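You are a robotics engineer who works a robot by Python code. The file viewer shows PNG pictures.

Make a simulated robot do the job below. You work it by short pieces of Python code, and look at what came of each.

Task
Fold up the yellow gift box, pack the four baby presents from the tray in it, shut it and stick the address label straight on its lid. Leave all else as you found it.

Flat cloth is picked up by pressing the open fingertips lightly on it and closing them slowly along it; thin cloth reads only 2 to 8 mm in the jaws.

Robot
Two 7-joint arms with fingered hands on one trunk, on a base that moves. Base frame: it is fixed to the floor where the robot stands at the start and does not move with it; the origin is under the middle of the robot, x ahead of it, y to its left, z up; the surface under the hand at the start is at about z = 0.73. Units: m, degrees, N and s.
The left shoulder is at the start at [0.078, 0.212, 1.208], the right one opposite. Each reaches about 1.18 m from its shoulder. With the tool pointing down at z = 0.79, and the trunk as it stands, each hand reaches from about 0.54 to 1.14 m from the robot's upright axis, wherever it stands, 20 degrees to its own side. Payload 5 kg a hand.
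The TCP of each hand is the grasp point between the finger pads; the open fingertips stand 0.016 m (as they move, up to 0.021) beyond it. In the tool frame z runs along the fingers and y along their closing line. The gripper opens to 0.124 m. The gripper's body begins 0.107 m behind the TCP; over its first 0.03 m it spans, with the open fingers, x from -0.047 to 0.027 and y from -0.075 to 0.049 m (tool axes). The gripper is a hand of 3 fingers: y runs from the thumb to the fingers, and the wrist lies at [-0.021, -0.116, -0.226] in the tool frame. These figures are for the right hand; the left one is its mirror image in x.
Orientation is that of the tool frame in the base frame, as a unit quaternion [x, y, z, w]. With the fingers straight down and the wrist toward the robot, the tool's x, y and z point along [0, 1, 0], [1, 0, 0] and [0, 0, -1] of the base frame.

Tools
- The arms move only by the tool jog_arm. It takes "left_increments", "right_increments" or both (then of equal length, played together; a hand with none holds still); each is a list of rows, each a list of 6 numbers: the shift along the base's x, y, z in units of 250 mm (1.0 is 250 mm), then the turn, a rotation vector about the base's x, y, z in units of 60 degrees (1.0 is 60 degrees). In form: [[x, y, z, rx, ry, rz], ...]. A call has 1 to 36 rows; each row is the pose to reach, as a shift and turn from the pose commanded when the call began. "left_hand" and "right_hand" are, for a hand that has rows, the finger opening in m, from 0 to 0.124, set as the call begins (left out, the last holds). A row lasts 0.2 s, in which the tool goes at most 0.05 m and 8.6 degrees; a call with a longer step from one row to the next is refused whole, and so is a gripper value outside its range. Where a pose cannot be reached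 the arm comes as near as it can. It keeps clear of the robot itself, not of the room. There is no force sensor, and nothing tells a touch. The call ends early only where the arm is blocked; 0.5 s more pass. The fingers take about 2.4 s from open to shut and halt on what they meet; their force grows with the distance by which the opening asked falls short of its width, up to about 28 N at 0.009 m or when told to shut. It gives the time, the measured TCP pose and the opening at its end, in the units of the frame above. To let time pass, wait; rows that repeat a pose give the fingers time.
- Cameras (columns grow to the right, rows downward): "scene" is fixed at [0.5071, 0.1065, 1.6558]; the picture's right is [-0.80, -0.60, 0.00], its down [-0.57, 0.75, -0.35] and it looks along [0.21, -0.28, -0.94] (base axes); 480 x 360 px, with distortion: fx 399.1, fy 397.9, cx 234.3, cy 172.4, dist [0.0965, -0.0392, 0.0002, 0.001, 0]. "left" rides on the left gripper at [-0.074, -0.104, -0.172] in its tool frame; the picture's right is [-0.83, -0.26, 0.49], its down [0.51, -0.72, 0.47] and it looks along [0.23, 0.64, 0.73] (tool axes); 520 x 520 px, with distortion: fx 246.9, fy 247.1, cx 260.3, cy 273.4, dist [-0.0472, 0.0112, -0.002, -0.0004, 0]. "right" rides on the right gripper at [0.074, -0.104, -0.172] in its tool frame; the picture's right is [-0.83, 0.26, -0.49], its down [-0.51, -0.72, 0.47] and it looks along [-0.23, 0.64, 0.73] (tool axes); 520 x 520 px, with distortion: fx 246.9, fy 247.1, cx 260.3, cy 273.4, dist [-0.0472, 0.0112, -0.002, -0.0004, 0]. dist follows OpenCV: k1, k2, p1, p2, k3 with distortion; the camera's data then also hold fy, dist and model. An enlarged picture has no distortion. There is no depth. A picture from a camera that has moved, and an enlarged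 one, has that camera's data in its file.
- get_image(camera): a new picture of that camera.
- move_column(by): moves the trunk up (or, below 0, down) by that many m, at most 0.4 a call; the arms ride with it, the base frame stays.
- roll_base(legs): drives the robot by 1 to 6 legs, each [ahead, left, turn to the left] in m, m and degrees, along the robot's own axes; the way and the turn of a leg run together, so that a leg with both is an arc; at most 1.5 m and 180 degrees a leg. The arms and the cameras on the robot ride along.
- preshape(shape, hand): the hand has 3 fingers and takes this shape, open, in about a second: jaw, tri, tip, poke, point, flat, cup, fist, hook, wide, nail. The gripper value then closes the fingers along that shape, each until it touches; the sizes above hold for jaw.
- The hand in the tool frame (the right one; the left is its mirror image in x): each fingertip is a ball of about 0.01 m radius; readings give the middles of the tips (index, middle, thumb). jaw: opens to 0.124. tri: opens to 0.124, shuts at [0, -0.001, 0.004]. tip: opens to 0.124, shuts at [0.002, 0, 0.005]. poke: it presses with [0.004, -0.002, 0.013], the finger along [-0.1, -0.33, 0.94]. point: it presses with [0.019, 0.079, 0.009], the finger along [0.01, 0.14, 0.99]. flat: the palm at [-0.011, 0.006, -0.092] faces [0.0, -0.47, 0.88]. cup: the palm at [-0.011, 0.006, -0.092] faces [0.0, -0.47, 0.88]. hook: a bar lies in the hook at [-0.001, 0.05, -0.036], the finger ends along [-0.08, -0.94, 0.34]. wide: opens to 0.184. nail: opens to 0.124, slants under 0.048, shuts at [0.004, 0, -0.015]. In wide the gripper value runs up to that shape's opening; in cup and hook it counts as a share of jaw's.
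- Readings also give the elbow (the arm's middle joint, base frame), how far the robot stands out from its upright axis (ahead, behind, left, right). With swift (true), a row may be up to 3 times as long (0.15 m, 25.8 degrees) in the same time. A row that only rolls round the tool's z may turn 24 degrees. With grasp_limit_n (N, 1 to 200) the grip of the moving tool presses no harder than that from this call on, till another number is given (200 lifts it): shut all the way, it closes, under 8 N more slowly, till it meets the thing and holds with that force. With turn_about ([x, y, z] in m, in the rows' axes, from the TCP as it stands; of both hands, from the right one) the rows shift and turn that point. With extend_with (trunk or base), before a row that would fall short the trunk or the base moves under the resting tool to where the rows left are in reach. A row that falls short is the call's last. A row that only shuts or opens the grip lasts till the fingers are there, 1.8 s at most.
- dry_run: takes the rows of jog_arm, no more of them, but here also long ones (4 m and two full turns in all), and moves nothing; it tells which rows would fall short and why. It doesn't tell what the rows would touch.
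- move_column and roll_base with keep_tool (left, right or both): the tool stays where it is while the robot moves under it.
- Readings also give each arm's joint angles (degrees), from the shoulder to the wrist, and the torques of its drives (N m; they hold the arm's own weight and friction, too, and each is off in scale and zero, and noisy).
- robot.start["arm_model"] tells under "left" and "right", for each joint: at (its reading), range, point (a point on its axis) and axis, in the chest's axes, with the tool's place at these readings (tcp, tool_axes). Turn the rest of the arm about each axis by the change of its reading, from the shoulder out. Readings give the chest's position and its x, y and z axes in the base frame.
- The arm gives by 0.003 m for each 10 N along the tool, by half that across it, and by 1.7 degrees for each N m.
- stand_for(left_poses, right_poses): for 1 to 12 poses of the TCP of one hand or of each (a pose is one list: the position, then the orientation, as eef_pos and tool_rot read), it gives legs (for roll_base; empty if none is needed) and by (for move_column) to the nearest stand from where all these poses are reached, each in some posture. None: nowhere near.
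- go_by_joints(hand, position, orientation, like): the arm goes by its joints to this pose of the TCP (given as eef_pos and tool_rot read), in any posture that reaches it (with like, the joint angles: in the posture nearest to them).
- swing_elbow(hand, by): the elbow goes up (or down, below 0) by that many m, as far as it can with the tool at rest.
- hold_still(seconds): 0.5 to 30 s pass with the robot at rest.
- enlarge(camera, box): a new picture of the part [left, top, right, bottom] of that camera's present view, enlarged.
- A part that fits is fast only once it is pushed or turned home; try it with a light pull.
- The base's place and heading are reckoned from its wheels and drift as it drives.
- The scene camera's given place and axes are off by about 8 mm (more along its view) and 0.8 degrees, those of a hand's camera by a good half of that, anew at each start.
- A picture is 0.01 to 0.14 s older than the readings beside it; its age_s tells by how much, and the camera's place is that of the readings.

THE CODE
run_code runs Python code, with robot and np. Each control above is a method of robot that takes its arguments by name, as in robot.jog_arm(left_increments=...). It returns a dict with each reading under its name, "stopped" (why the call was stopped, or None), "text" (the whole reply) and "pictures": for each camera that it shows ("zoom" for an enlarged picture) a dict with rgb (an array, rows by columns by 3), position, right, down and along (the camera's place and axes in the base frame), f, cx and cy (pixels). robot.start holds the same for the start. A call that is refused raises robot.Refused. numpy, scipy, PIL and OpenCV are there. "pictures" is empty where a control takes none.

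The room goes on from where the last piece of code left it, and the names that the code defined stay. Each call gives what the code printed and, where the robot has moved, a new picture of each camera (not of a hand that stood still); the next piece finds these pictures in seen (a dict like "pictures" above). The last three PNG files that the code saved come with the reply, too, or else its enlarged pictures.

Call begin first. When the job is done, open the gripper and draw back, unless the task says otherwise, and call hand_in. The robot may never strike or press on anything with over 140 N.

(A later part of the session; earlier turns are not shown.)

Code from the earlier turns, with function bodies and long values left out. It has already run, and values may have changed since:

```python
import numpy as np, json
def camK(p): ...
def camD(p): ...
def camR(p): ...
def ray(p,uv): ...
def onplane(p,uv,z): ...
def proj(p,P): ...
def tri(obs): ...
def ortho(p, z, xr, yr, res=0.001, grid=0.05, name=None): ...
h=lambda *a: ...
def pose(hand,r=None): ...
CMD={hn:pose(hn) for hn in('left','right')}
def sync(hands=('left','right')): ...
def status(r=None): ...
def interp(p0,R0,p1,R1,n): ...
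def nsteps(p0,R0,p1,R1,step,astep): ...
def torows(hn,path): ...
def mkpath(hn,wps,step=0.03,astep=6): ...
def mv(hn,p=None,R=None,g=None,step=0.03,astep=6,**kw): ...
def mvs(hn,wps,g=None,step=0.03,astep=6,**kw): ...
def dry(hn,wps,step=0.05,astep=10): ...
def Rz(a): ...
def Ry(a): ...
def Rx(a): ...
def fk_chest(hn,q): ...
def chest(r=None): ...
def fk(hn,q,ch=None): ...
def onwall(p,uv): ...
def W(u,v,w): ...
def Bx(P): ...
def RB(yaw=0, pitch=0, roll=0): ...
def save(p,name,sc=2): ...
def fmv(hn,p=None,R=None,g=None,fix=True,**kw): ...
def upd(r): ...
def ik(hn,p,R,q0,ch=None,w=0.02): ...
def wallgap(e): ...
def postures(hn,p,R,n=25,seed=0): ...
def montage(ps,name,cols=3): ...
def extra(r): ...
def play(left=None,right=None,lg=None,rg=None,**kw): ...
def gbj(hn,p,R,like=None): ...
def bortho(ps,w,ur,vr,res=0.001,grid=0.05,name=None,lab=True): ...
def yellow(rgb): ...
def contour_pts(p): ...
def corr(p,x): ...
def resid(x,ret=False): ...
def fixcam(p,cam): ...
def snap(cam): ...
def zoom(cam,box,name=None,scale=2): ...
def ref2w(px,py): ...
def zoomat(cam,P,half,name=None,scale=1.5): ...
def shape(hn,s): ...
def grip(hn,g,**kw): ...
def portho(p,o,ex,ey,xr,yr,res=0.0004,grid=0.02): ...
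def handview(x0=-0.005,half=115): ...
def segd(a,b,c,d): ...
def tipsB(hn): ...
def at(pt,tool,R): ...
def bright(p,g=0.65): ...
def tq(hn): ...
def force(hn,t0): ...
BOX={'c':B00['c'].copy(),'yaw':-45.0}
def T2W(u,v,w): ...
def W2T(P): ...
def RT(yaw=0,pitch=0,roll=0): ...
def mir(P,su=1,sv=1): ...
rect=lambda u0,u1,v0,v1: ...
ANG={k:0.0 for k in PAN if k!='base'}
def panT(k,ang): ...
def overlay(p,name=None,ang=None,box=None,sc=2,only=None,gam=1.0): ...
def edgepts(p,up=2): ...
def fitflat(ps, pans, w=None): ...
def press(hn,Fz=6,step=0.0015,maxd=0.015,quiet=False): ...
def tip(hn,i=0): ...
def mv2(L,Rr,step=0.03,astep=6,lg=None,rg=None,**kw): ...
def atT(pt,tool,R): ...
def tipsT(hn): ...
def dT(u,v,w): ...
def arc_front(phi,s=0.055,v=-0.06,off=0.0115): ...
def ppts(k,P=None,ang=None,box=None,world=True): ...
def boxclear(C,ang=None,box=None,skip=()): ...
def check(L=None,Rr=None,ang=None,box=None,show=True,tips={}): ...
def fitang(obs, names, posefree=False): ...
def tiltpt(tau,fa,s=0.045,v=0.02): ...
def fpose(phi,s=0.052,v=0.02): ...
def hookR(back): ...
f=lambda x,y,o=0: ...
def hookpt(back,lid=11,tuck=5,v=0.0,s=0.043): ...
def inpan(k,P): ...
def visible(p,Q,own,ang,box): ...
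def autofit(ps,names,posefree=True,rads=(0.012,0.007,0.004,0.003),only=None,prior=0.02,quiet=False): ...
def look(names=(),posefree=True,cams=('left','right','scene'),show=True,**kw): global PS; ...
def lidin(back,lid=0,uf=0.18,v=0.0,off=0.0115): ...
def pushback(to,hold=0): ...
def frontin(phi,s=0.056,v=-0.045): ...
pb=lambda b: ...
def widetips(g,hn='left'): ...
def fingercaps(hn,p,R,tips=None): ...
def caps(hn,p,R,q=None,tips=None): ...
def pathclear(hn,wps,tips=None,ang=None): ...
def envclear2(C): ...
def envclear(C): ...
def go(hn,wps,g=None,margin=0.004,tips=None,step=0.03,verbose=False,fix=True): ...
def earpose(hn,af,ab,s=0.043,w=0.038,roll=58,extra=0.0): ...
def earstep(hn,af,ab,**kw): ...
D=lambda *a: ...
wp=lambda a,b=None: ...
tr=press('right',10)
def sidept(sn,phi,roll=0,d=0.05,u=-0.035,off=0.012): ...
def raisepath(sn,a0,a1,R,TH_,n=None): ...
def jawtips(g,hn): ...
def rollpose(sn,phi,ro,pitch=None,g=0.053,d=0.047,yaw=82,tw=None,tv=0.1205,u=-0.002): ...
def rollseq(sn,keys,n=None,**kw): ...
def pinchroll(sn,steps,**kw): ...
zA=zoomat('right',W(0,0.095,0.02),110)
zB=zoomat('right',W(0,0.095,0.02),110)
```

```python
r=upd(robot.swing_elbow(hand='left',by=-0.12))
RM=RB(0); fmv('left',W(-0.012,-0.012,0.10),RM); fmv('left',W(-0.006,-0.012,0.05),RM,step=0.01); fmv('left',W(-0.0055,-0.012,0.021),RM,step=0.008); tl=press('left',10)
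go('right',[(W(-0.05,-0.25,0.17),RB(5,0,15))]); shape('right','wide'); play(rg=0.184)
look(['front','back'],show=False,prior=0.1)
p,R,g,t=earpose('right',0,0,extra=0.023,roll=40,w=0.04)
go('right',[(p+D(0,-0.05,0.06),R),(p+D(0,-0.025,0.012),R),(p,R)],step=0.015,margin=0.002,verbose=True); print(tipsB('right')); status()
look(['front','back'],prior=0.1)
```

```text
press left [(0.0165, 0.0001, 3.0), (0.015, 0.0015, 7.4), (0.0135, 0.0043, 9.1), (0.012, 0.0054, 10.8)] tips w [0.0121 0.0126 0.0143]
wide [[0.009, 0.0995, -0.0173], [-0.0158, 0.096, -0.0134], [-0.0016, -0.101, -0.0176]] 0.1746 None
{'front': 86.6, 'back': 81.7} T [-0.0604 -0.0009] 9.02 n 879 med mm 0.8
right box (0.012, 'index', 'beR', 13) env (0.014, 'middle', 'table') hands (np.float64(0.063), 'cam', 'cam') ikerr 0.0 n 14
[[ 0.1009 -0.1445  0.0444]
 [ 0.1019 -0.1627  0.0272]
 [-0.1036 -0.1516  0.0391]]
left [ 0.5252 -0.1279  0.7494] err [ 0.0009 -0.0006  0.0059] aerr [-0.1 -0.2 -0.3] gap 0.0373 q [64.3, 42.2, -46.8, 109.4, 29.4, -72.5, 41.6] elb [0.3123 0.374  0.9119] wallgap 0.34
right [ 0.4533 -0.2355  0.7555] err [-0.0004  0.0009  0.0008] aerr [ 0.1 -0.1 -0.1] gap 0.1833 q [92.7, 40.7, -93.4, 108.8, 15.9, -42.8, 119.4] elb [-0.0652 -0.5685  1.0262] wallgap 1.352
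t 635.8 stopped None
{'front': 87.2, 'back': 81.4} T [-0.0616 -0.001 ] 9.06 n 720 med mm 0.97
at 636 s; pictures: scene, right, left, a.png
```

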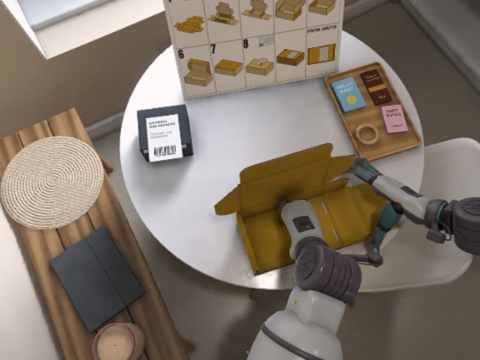

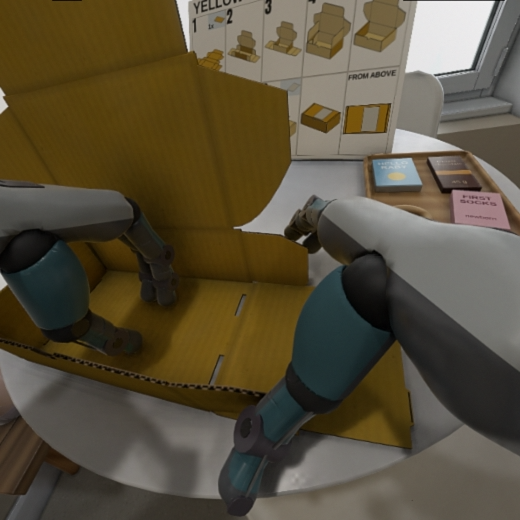

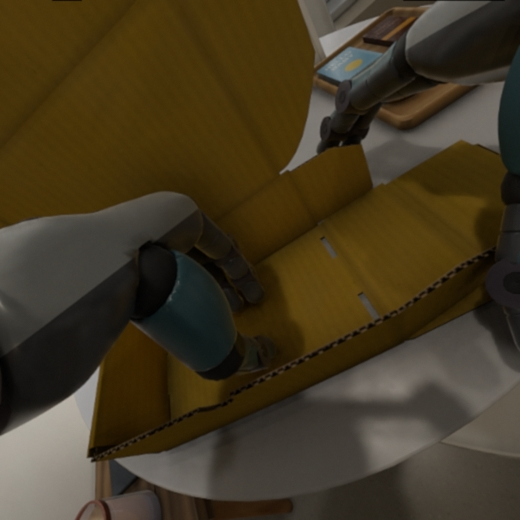

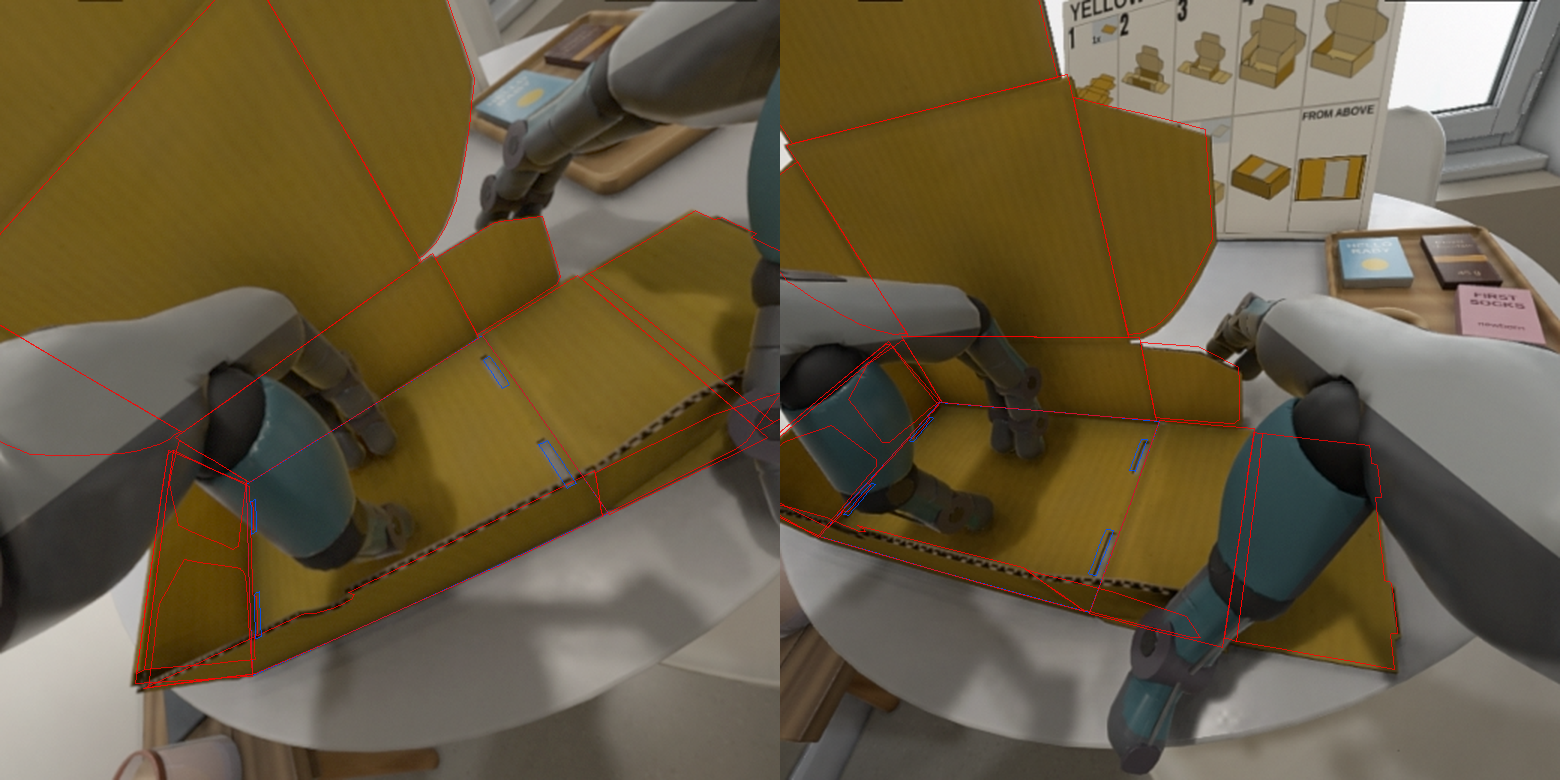

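```python
for af,ab,ex,ro in[(0,0,0.012,40),(0,0,0.002,41),(10,10,0,42),(22,22,0,44),(34,34,0,46),(48,48,0,48),(62,62,0,49),(78,76,0,50),(92,90,0,50)]: print(af,ab,earstep('right',af,ab,extra=ex,roll=ro,w=0.039))
ANG.update(feR=97,beR=97,back=88); look(['feR','beR','front','back'],prior=0.1)
```

```text
0 0 (0.1669, 0.1719)
0 0 (0.14160000000000003, 0.1456)
10 10 (0.12332837580361175, 0.1057)
22 22 (0.10430268232593477, 0.1032)
34 34 (0.08350267584739028, 0.1008)
48 48 (0.06441466882565836, 0.0298)
62 62 (0.04716597092280407, 0.0475)
78 76 (0.03373315016783338, 0.0377)
92 90 (0.026587285484141233, 0.0221)
{'feR': 91.4, 'beR': 95.8, 'front': 88.1, 'back': 88.2} T [-0.0615 -0.0013] 9.52 n 582 med mm 0.86
at 645 s; pictures: scene, right, a.png
```

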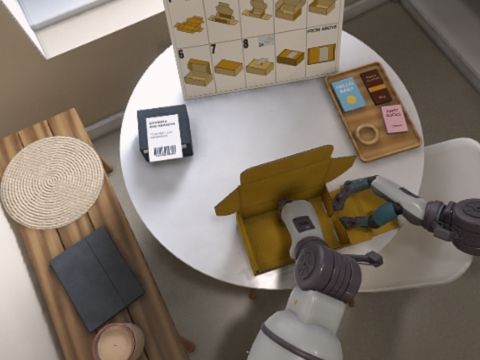

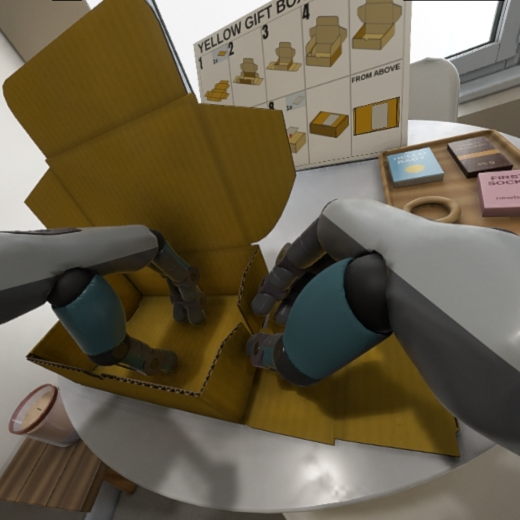

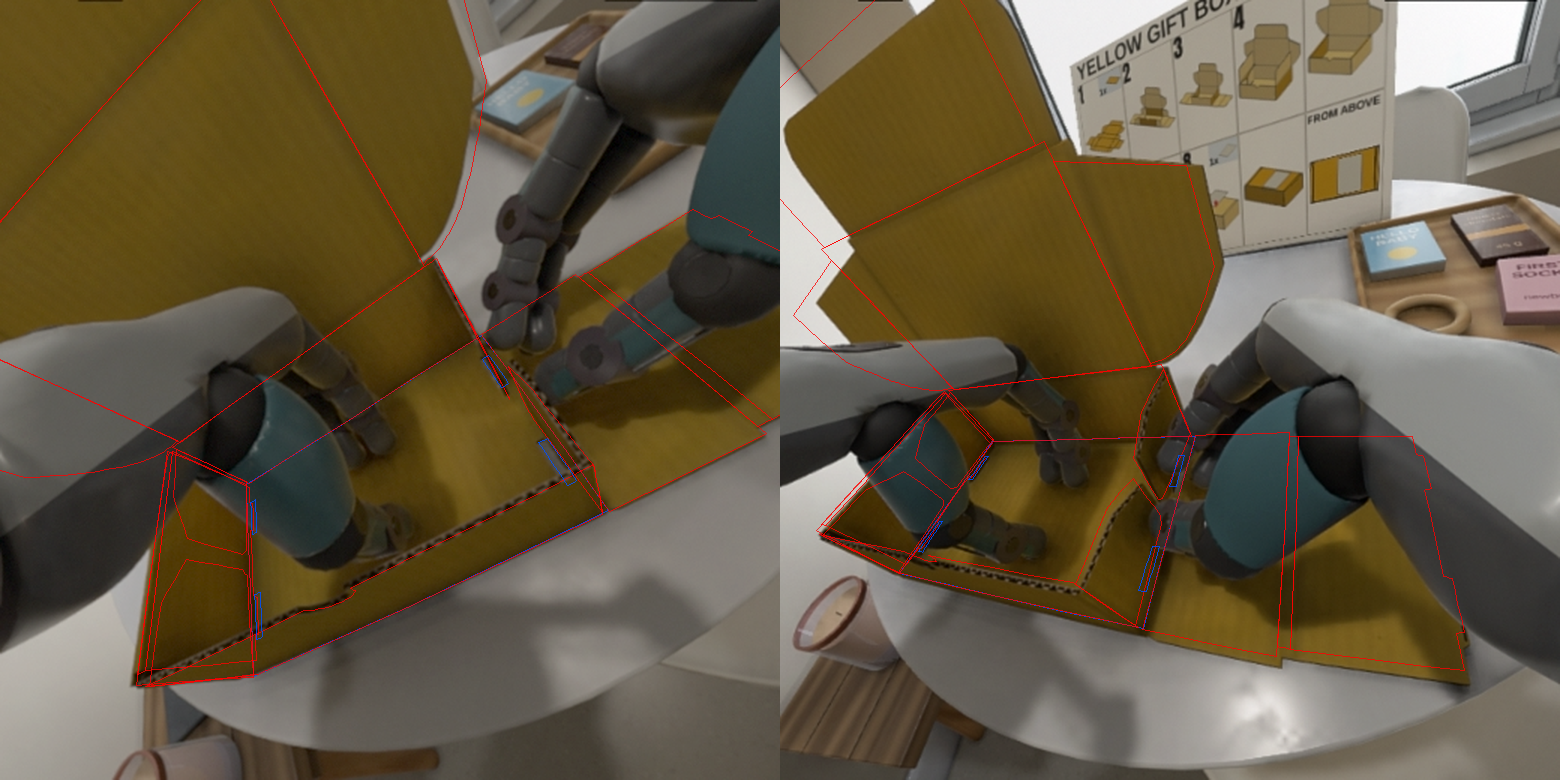

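```python
for af,ab in[(105,102),(117,114),(128,124)]: earstep('right',af,ab,roll=50,w=0.039)
ANG.update(feR=127,beR=127,back=84); look(['feR','beR','back'],prior=0.1,show=False)
p,R=CMD['right']; mv('right',p+D(0,-0.06,0.012),RB(0,0,42),step=0.008); mv('right',CMD['right'][0]+D(-0.02,-0.02,0.07),RB(5,0,25))
ANG.update(feR=87,beR=87); look(['feR','beR','front','back','lid','wingR'],prior=0.1)
```

```text
{'feR': 124.7, 'beR': 128.7, 'back': 81.6} T [-0.0611 -0.0005] 9.19 n 712 med mm 0.77
{'feR': 80.1, 'beR': 84.8, 'front': 89.0, 'back': 81.0, 'lid': 3.1, 'wingR': 0.7} T [-0.0612 -0.0007] 9.11 n 834 med mm 0.8
at 651 s; pictures: scene, right, a.png
```

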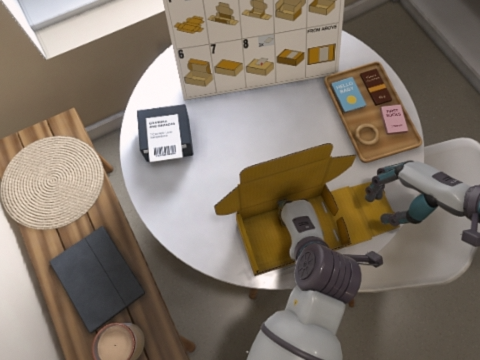

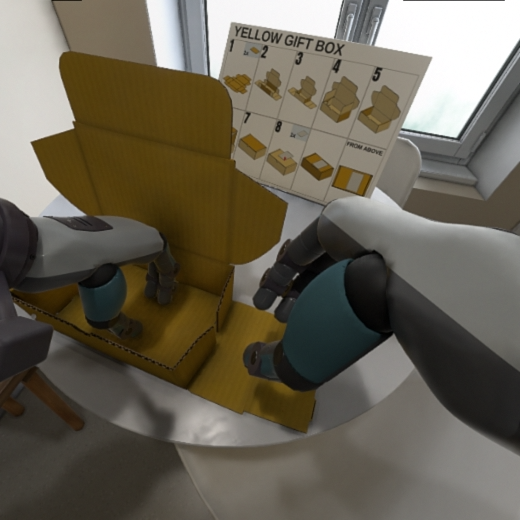

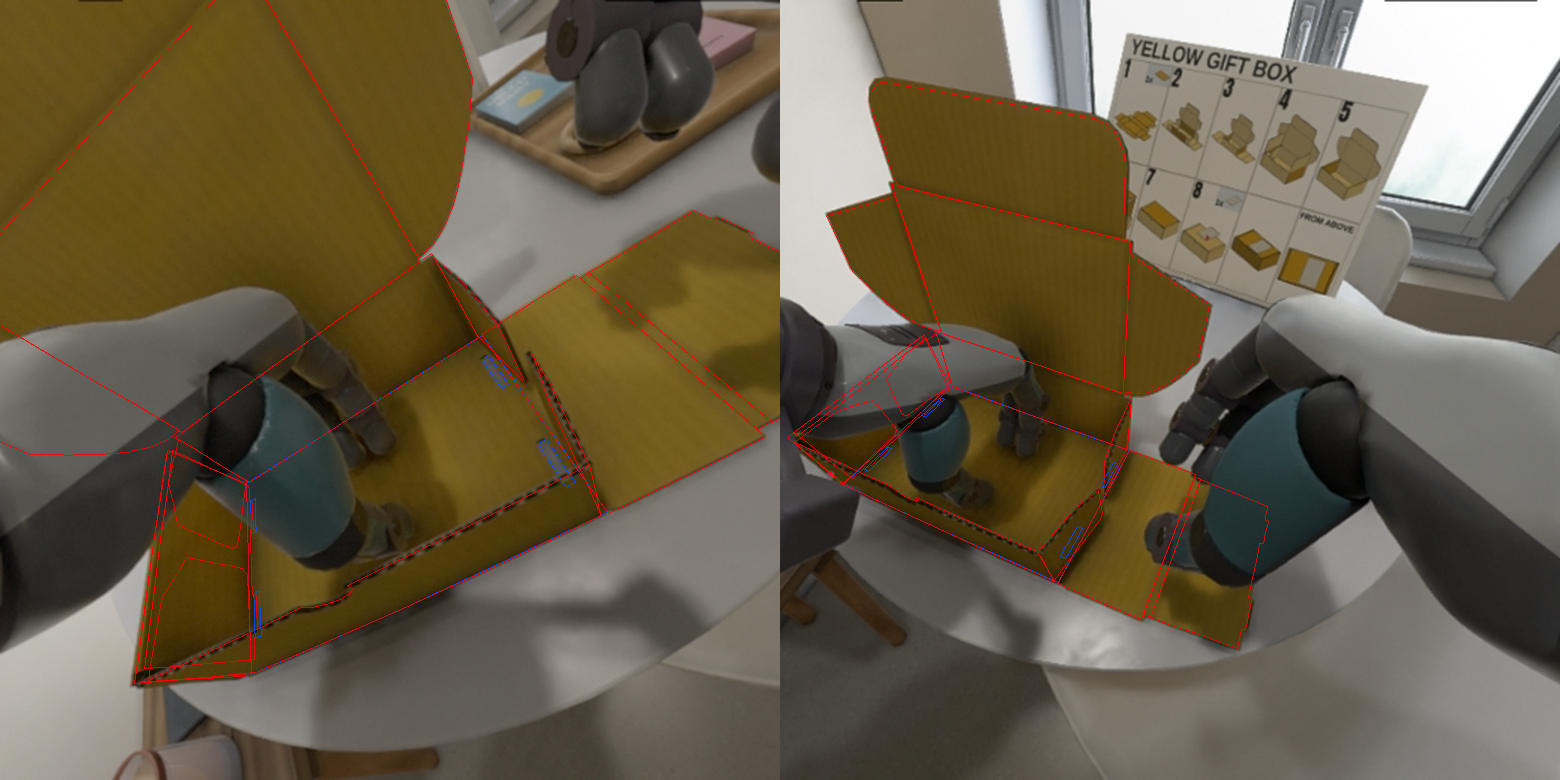

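```python
p,R,g,t=earpose('right',78,78,roll=44,w=0.039); mv('right',p+D(0,-0.025,0.01),R,g=0.028); mv('right',p,R,step=0.01)
for af,ab in[(100,98),(120,116),(135,128)]: earstep('right',af,ab,roll=50,w=0.039)
upd(robot.hold_still(seconds=0.5))
p,R=CMD['right']; mv('right',p+D(0,-0.068,0.012),RB(0,0,42),step=0.008); mv('right',CMD['right'][0]+D(-0.02,-0.03,0.07),RB(5,0,25))
ANG.update(feR=87,beR=88); look(['feR','beR','front','back','lid'],prior=0.1,show=False)
shape('right','point'); upd(robot.hold_still(seconds=0.5)); PTR=tip('right',0)
R=RB(80,28)
bp=lambda b:ppts('back',[(0.117,-0.088,-0.0115)],dict(ANG,back=b))[0]
for b in(72,92): check(None,(bp(b)-R.apply(PTR),R)); print(boxclear(caps('right',bp(b)-R.apply(PTR),R),dict(ANG,back=max(b,81)))[:4])
```

```text
{'feR': 90.7, 'beR': 93.9, 'front': 88.8, 'back': 81.5, 'lid': 2.5} T [-0.0611 -0.0005] 9.15 n 864 med mm 0.78
point [[0.0193, 0.0796, -0.0004], [-0.0132, -0.009, -0.0656], [0.0236, 0.0407, -0.0345]] 0.0 None
  left env 0.091 palm/table box [(-0.004, 'thumb0', 'front'), (0.003, 'middle0', 'back')]
  right q=[113, 31, -120, 77, 17, 24, 62] elbz=1.13 env 0.052 wrist/chair box [(-0.005, 'index0', 'wingR'), (-0.0, 'palm', 'wingR')] | hands 0.057 ('index0', 'index')
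[(-0.006, 'index0', 'wingR'), (-0.001, 'palm', 'wingR'), (0.001, 'index', 'wingR'), (0.017, 'thumb', 'wingR')]
  left env 0.091 palm/table box [(-0.004, 'thumb0', 'front'), (0.003, 'middle0', 'back')]
  right q=[113, 33, -119, 81, 16, 22, 62] elbz=1.14 env 0.049 wrist/chair box [(-0.01, 'index0', 'wingR'), (-0.005, 'palm', 'wingR')] | hands 0.049 ('index0', 'index')
[(-0.001, 'index0', 'wingR'), (-0.0, 'index', 'back'), (0.003, 'palm', 'wingR'), (0.013, 'thumb', 'wingR')]
at 663 s; pictures: scene, right
```

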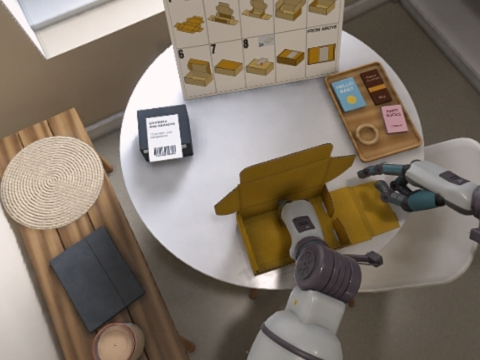

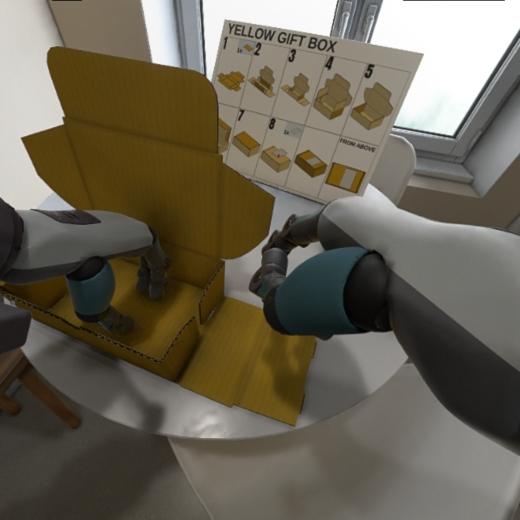

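```python
R=RB(25,0)
pb=lambda b:ppts('tuck',[(0.312,-0.05,-0.0115)],dict(ANG,back=b,lid=2.5,tuck=0))[0]
go('right',[(W(-0.04,-0.27,0.25),RB(20,5)),(W(0.02,-0.2,0.31)-R.apply(PTR),R),(pb(73)+[0,0,0.05]-R.apply(PTR),R),(pb(74)-R.apply(PTR),R)],verbose=True)
play(right=[(pb(b)-R.apply(PTR),R) for b in np.arange(76,94.1,2)]); ANG.update(back=90,lid=6); look(['back','lid'],prior=0.1,show=False)
mv('right',pb(78)-R.apply(PTR),R,step=0.01); mv('right',CMD['right'][0]+[0,0,0.05])
ANG.update(back=88,lid=2.5); go('right',[(W(0.02,-0.2,0.31)-R.apply(PTR),R),(W(-0.06,-0.25,0.2),RB(20,5))])
look(['feR','beR','front','back','lid'],prior=0.1)
```

```text
right box (-0.001, 'thumb', 'tuck', 33) env (0.127, 'index', 'table') hands (np.float64(0.099), 'thumb0', 'cam') ikerr 0.0002 n 34
Traceback (most recent call last):
  File "code91", line 4, in <module>
    go('right',[(W(-0.04,-0.27,0.25),RB(20,5)),(W(0.02,-0.2,0.31)-R.apply(PTR),R),(pb(73)+[0,0,0.05]-R.apply(PTR),R),(pb(74)-R.apply(PTR),R)],verbose=True)
    ~~^^^^^^^^^^^^^^^^^^^^^^^^^^^^^^^^^^^^^^^^^^^^^^^^^^^^^^^^^^^^^^^^^^^^^^^^^^^^^^^^^^^^^^^^^^^^^^^^^^^^^^^^^^^^^^^^^^^^^^^^^^^^^^^^^^^^^^^^^^^^^^^^^^^^^
  File "code71", line 35, in go
    if wb[0]<margin or we[0]<0.004 or wh[0]<0.008 or emax>0.004: raise RuntimeError('path not clear')
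                                                                 ^^^^^^^^^^^^^^^^^^^^^^^^^^^^^^^^^^^^
RuntimeError: path not clear
at 663 s; pictures: none, as the robot has not moved
```

```python
R=RB(25,-10)
pb=lambda b:ppts('tuck',[(0.315,-0.05,-0.0115)],dict(ANG,back=b,lid=2.5,tuck=0))[0]
go('right',[(W(-0.04,-0.27,0.25),RB(20,5)),(W(0.02,-0.2,0.31)-R.apply(PTR),R),(pb(76)+[0,0,0.05]-R.apply(PTR),R),(pb(77)-R.apply(PTR),R)],verbose=True,margin=0.001)
play(right=[(pb(b)-R.apply(PTR),R) for b in np.arange(78,94.1,2)]); ANG.update(back=90,lid=6); look(['back','lid'],prior=0.1,show=False)
mv('right',pb(78)-R.apply(PTR),R,step=0.01); mv('right',CMD['right'][0]+[0,0,0.05])
ANG.update(back=88,lid=2.5); go('right',[(W(0.02,-0.2,0.31)-R.apply(PTR),R),(W(-0.06,-0.25,0.2),RB(20,5))])
look(['feR','beR','front','back','lid'],prior=0.1)
```

```text
right box (0.011, 'thumb', 'tuck', 33) env (0.127, 'index', 'table') hands (np.float64(0.099), 'thumb0', 'cam') ikerr 0.0002 n 34
{'back': 86.3, 'lid': 13.9} T [-0.0588  0.0006] 8.58 n 754 med mm 0.96
{'feR': 92.1, 'beR': 93.2, 'front': 89.0, 'back': 83.1, 'lid': 5.0} T [-0.0598  0.0002] 8.93 n 886 med mm 0.78
at 677 s; pictures: scene, right, left, a.png
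```

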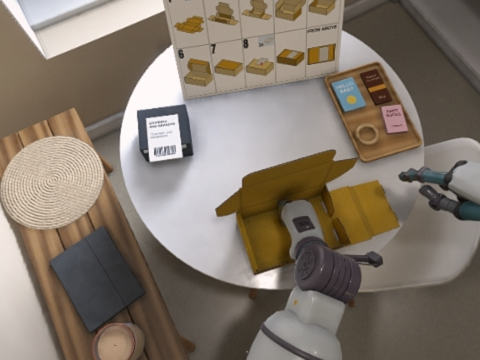

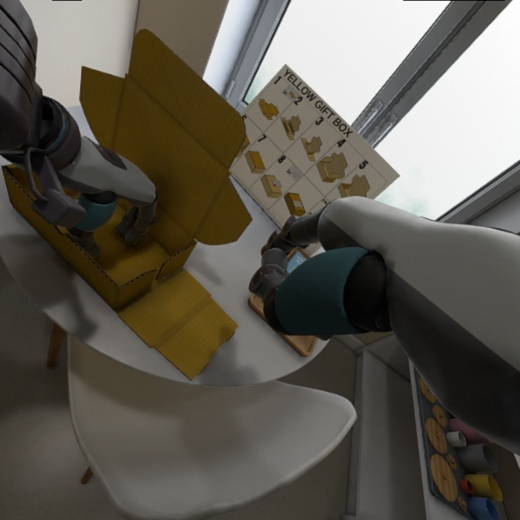

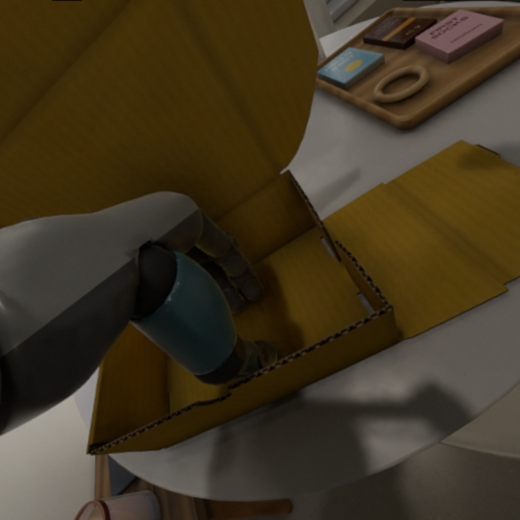

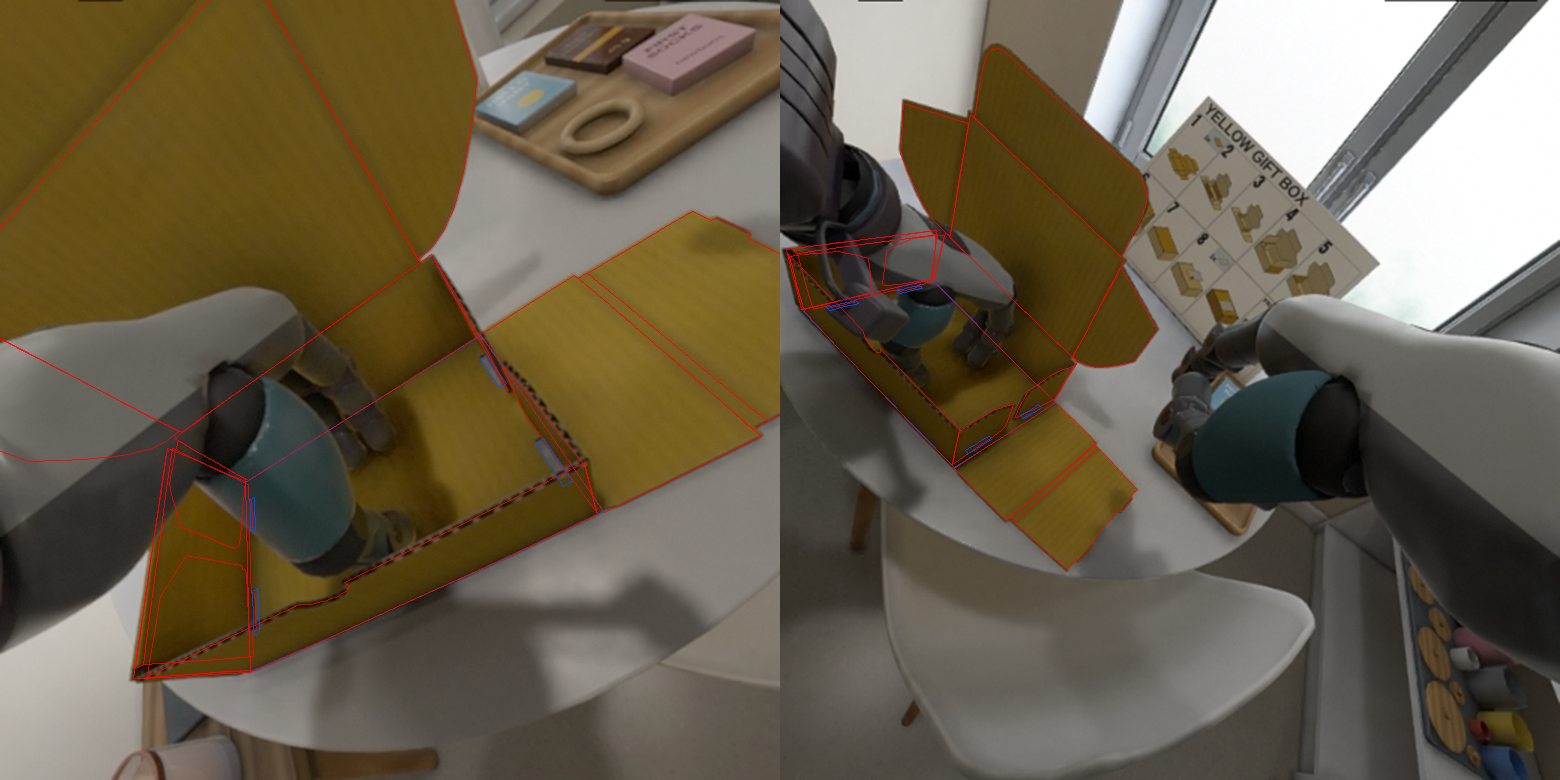

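```python
mv('left',CMD['left'][0]+[0,0,0.012]); play(lg=0.012); mv('left',W(-0.012,-0.005,0.021),step=0.006); tl=press('left',9)
R=RB(25,-10)
pb=lambda b:ppts('tuck',[(0.315,-0.05,-0.0115)],dict(ANG,back=b,lid=2.5,tuck=0))[0]
go('right',[(W(0.02,-0.2,0.31)-R.apply(PTR),R),(pb(79)+[0,0,0.05]-R.apply(PTR),R),(pb(80)-R.apply(PTR),R)],margin=0.001)
play(right=[(pb(b)-R.apply(PTR),R) for b in np.arange(82,98.1,2)]); ANG.update(back=91,lid=10); look(['back','lid'],prior=0.1,show=False)
mv('right',pb(80)-R.apply(PTR),R,step=0.01); mv('right',CMD['right'][0]+[0,0,0.05])
ANG.update(back=89,lid=4); go('right',[(W(0.02,-0.2,0.31)-R.apply(PTR),R),(W(-0.06,-0.25,0.2),RB(20,5))])
look(['feR','beR','front','back','lid'],prior=0.1)
```

```text
press left [(0.0165, 0.001, 2.5), (0.015, 0.0024, 5.7), (0.0135, 0.0035, 5.4), (0.012, 0.0059, 12.0)] tips w [0.0133 0.0131 0.0152]
{'back': 89.7, 'lid': 13.5} T [-0.0559 -0.0007] 9.94 n 705 med mm 0.77
{'feR': 92.0, 'beR': 94.3, 'front': 88.4, 'back': 88.3, 'lid': 6.7} T [-0.054   0.0008] 9.23 n 795 med mm 0.76
at 696 s; pictures: scene, right, left, a.png
```

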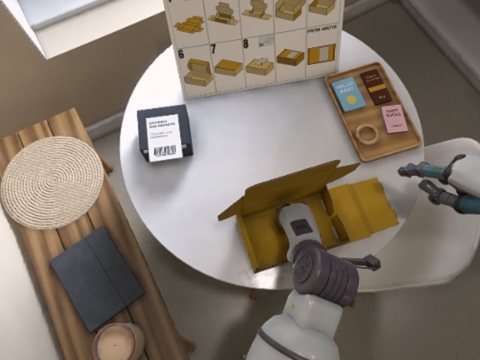

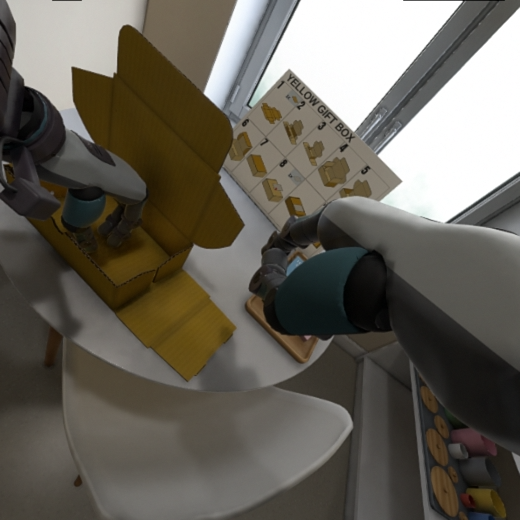

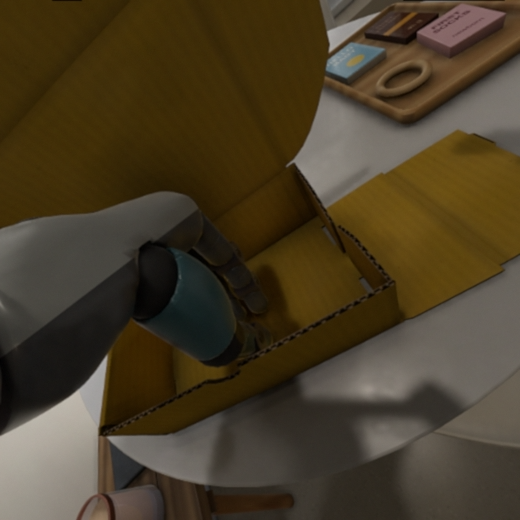

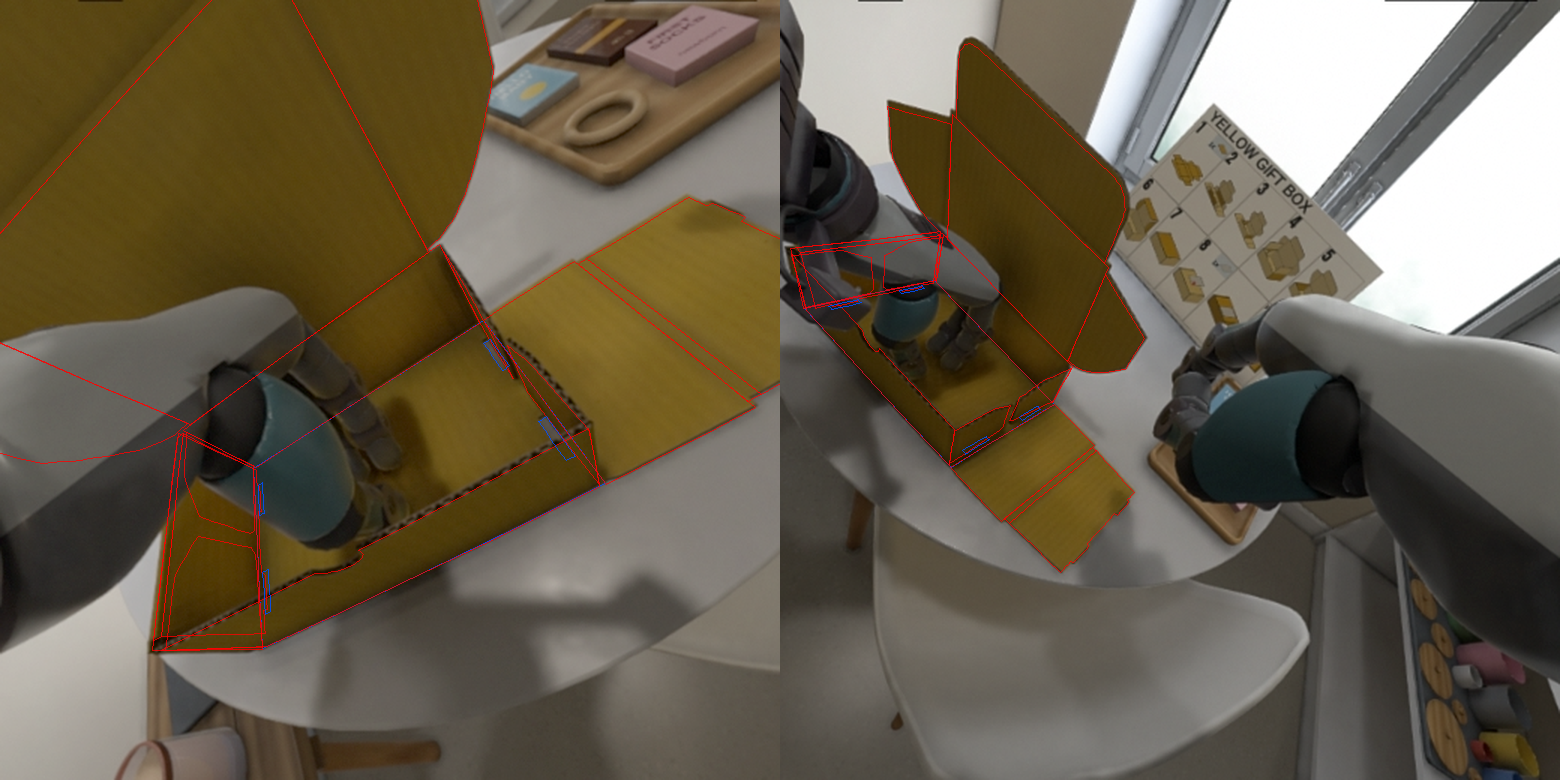

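```python
mv('left',CMD['left'][0]+D(-0.002,0,0.03),step=0.01); mv('left',CMD['left'][0]+D(-0.005,0,0.06))
mv('left',W(-0.068,0.03,0.11),RB(0),g=0.035); look(['front','back','lid'],prior=0.1,show=False)
go('left',[(W(-0.0685,0.03,0.1),RB(0)),(W(-0.0685,0.03,0.043),RB(0))],step=0.012,margin=0.0); grip('left',0.0)
def movebox(hn,cT,yawT,lift=0.0,step=0.012,astep=3):
    p0,R0=CMD[hn]; rel=Bx(p0); Rrel=Rz(-BOX['yaw'])*R0; c0=BOX['c'].copy(); y0=BOX['yaw']; c1=T2W(cT[0],cT[1],0); y1=yawT-45
    n=int(np.ceil(max(np.linalg.norm(c1-c0)/step,abs(y1-y0)/astep,1))); path=[]
    for k in range(1,n+1):
        c=c0+(c1-c0)*k/n; y=y0+(y1-y0)*k/n; path.append((c+Rz(y).apply(rel)+[0,0,lift*(k<n)],Rz(y)*Rrel))
    play(**{hn:path}); BOX['c']=c1; BOX['yaw']=y1
go('right',[(T2W(-0.12,-0.3,0.24),RT(30,5))])
movebox('left',(-0.03,0.04),-40); status()
look(['feR','beR','front','back','lid'],prior=0.1,rads=(0.02,0.012,0.007,0.004,0.003)); overlay(PS['scene'],'b.png')
```

```text
{'front': 89.1, 'back': 89.5, 'lid': 4.7} T [-0.055  -0.0005] 9.44 n 883 med mm 0.77
gap 0.0 [[-0.0071, 0.0082, 0.0057], [0.0151, 0.0093, 0.0042], [0.0002, -0.0092, 0.0027]]
left [ 0.6077 -0.0467  0.7781] err [-0.0018 -0.0023  0.0036] aerr [-0.1 -0.2  0.3] gap 0.0 q [72.4, 50.7, -45.3, 90.7, 81.4, -62.3, -33.2] elb [0.3417 0.4168 0.9873] wallgap 0.289
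right [ 0.2818 -0.2899  0.9719] err [0.0003 0.0022 0.0004] aerr [-0.1  0.  -0. ] gap 0.0 q [131.4, 52.4, -105.8, 137.9, 47.7, -70.5, 82.5] elb [-0.1256 -0.6197  1.2594] wallgap 1.424
t 709.9 stopped None
{'feR': 93.0, 'beR': 93.7, 'front': 91.2, 'back': 89.1, 'lid': 2.0} T [-0.0292  0.0401] -41.42 n 893 med mm 0.9
at 710 s; pictures: scene, right, left, a.png, b.png
```

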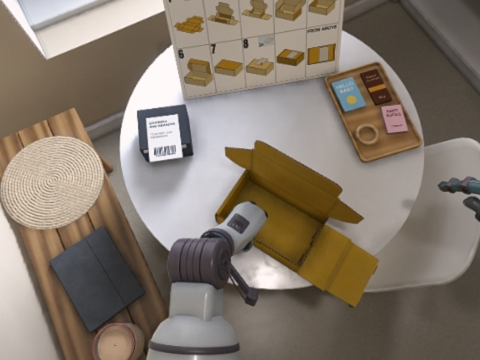

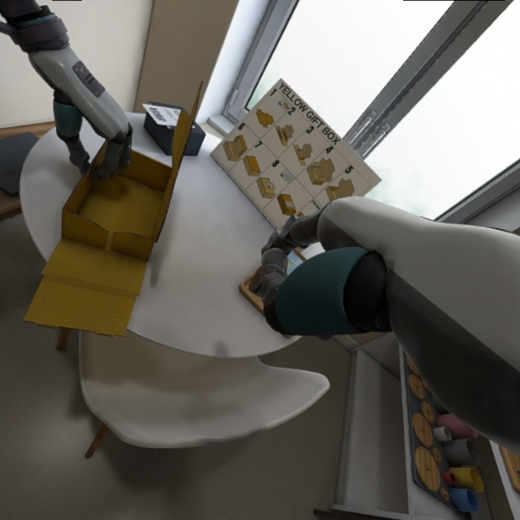

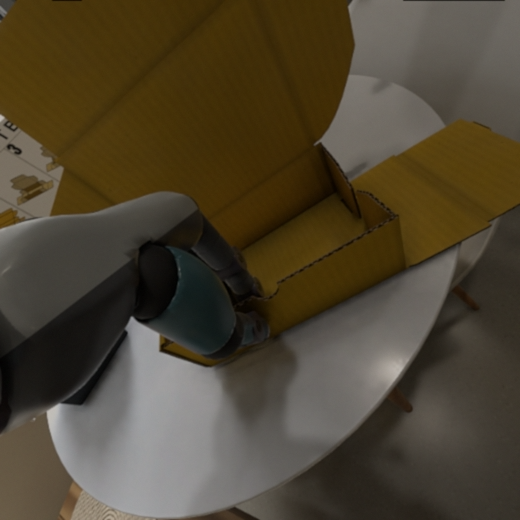

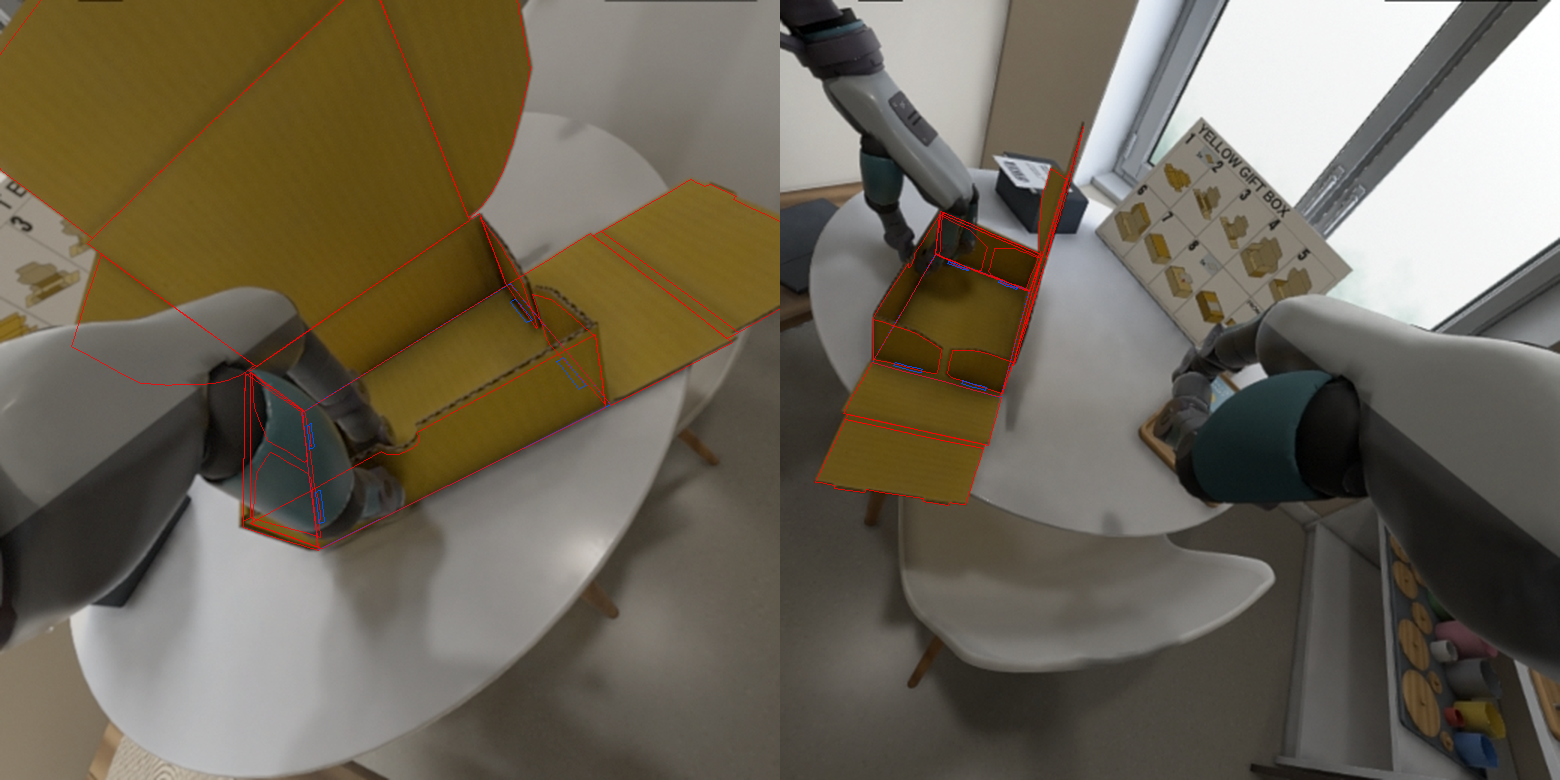

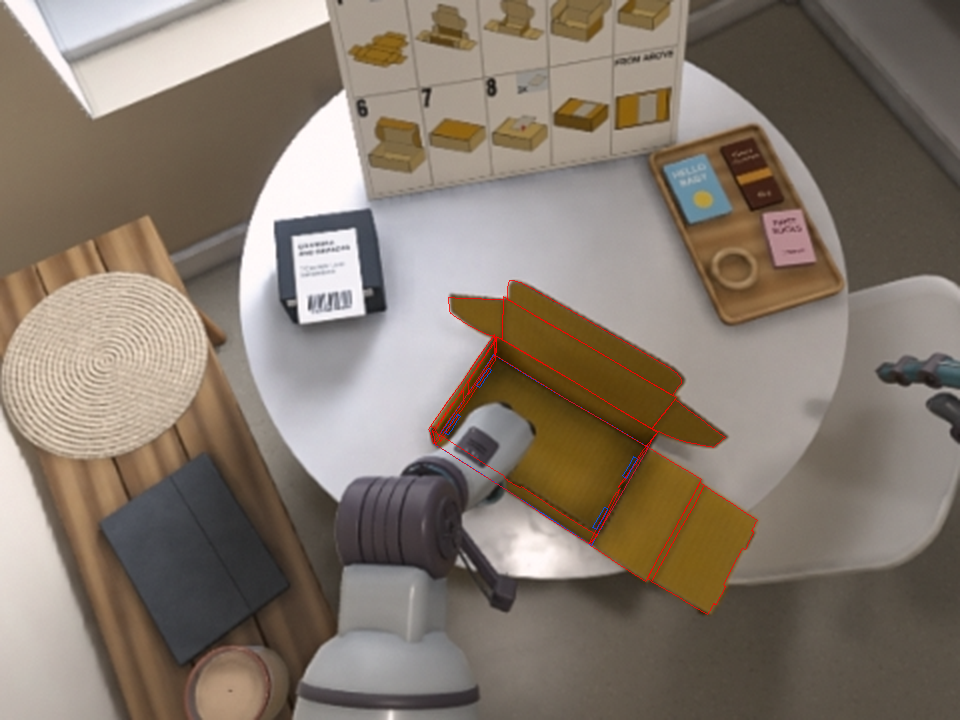

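```python
import inspect
status()
print(BOX, ANG)
p=snap('scene'); save(p['rgb'],'a.png') if False else None
```

```text
left [ 0.6077 -0.0467  0.7781] err [-0.0018 -0.0023  0.0036] aerr [-0.1 -0.2  0.3] gap 0.0 q [72.4, 50.7, -45.3, 90.7, 81.4, -62.3, -33.2] elb [0.3417 0.4168 0.9873] wallgap 0.289
right [ 0.2818 -0.2899  0.9719] err [0.0003 0.0022 0.0004] aerr [-0.1  0.  -0. ] gap 0.0 q [131.4, 52.4, -105.8, 137.9, 47.7, -70.5, 82.5] elb [-0.1256 -0.6197  1.2594] wallgap 1.424
t 709.9 stopped None
{'c': array([ 0.5862, -0.1158,  0.7315]), 'yaw': -86.41822635656335} {'front': 91.20320900918847, 'back': 89.14987157498223, 'lid': 1.991150056297284, 'tuck': 0.5084157976453993, 'feL': 90, 'beL': 90, 'wingL': 22.07460211700126, 'sideL': 89.5, 'stripL': 90, 'inL': 90, 'feR': 92.96629330703367, 'beR': 93.67012355298603, 'wingR': 0.6579985861080423, 'sideR': 0.0, 'stripR': 0.0, 'inR': 0.0}
at 710 s; pictures: none, as the robot has not moved
```

```python
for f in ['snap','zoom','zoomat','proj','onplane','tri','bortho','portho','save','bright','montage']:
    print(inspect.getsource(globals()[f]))
look(['front','back','lid','wingR','sideR'],prior=0.1)
save(PS['scene']['rgb'],'b.png') if 'save' in globals() else None
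```

```text
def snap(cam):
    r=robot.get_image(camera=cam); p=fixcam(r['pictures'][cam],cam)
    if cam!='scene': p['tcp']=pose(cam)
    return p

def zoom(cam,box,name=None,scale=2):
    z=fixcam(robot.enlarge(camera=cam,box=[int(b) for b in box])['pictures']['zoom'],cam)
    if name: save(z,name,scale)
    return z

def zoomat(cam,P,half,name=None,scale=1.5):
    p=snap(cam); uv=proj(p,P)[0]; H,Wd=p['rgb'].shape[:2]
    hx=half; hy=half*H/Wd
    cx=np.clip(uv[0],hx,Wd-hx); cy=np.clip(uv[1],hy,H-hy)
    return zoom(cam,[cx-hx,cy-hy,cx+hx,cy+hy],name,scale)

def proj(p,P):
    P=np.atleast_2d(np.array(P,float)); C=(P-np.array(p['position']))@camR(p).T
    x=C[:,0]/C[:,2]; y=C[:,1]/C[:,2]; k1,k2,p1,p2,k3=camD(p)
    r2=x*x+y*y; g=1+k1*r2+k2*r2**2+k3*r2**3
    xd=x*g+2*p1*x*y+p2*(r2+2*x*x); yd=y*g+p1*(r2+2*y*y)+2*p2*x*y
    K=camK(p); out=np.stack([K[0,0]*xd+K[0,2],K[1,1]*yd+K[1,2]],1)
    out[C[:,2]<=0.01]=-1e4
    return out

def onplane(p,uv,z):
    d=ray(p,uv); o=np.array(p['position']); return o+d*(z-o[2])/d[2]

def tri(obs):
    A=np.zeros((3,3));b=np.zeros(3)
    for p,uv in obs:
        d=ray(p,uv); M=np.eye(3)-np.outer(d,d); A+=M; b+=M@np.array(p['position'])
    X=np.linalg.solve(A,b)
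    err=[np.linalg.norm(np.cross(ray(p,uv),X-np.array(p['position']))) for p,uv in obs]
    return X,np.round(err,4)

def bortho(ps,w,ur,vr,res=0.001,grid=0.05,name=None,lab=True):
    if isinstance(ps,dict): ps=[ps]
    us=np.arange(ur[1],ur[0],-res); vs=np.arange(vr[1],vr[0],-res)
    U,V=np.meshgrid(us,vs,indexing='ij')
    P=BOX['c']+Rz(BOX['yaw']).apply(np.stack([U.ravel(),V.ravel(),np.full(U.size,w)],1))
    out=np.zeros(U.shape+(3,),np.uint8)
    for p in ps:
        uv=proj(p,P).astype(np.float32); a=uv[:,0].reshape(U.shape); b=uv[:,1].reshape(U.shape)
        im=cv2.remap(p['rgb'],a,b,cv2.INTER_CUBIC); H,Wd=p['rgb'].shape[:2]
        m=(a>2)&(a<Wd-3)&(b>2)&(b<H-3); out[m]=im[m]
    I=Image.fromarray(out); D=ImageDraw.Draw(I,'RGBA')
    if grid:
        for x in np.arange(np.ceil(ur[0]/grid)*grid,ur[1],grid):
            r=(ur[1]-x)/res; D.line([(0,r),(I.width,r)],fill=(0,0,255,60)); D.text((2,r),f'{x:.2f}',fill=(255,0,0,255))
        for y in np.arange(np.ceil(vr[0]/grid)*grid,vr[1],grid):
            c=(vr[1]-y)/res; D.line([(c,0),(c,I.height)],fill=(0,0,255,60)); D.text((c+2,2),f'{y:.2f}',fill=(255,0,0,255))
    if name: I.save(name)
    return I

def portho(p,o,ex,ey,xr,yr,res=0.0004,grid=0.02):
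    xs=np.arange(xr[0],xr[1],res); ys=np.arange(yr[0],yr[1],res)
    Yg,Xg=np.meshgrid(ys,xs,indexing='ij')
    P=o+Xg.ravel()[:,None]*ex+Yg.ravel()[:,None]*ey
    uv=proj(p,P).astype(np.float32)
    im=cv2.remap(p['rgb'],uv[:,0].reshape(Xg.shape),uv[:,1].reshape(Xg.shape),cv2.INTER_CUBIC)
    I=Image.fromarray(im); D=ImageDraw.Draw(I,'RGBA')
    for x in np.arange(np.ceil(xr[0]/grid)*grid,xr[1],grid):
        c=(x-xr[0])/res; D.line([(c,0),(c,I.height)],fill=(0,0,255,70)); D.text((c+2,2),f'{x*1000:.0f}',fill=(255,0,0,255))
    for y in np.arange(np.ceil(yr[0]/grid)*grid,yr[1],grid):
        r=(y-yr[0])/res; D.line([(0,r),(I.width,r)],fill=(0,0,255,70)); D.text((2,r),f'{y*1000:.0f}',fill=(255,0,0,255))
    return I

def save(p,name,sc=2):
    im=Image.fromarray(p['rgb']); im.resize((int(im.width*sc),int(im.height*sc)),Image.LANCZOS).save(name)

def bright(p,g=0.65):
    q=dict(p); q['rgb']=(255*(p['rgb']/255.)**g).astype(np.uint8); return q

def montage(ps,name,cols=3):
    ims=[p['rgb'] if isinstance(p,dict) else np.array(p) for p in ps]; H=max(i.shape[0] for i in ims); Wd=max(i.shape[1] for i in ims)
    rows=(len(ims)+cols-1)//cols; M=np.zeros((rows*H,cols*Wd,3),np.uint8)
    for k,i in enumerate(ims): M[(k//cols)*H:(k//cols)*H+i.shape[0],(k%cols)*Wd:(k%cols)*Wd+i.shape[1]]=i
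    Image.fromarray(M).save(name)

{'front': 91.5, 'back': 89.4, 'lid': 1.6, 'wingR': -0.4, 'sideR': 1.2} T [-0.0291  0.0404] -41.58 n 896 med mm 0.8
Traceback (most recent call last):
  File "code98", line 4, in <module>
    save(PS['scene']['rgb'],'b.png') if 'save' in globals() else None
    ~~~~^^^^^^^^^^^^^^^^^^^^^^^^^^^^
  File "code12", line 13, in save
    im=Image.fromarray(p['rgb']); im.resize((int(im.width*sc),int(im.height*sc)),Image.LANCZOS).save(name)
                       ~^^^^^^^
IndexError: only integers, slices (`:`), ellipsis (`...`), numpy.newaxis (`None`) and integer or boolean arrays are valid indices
at 710 s; pictures: a.png
```

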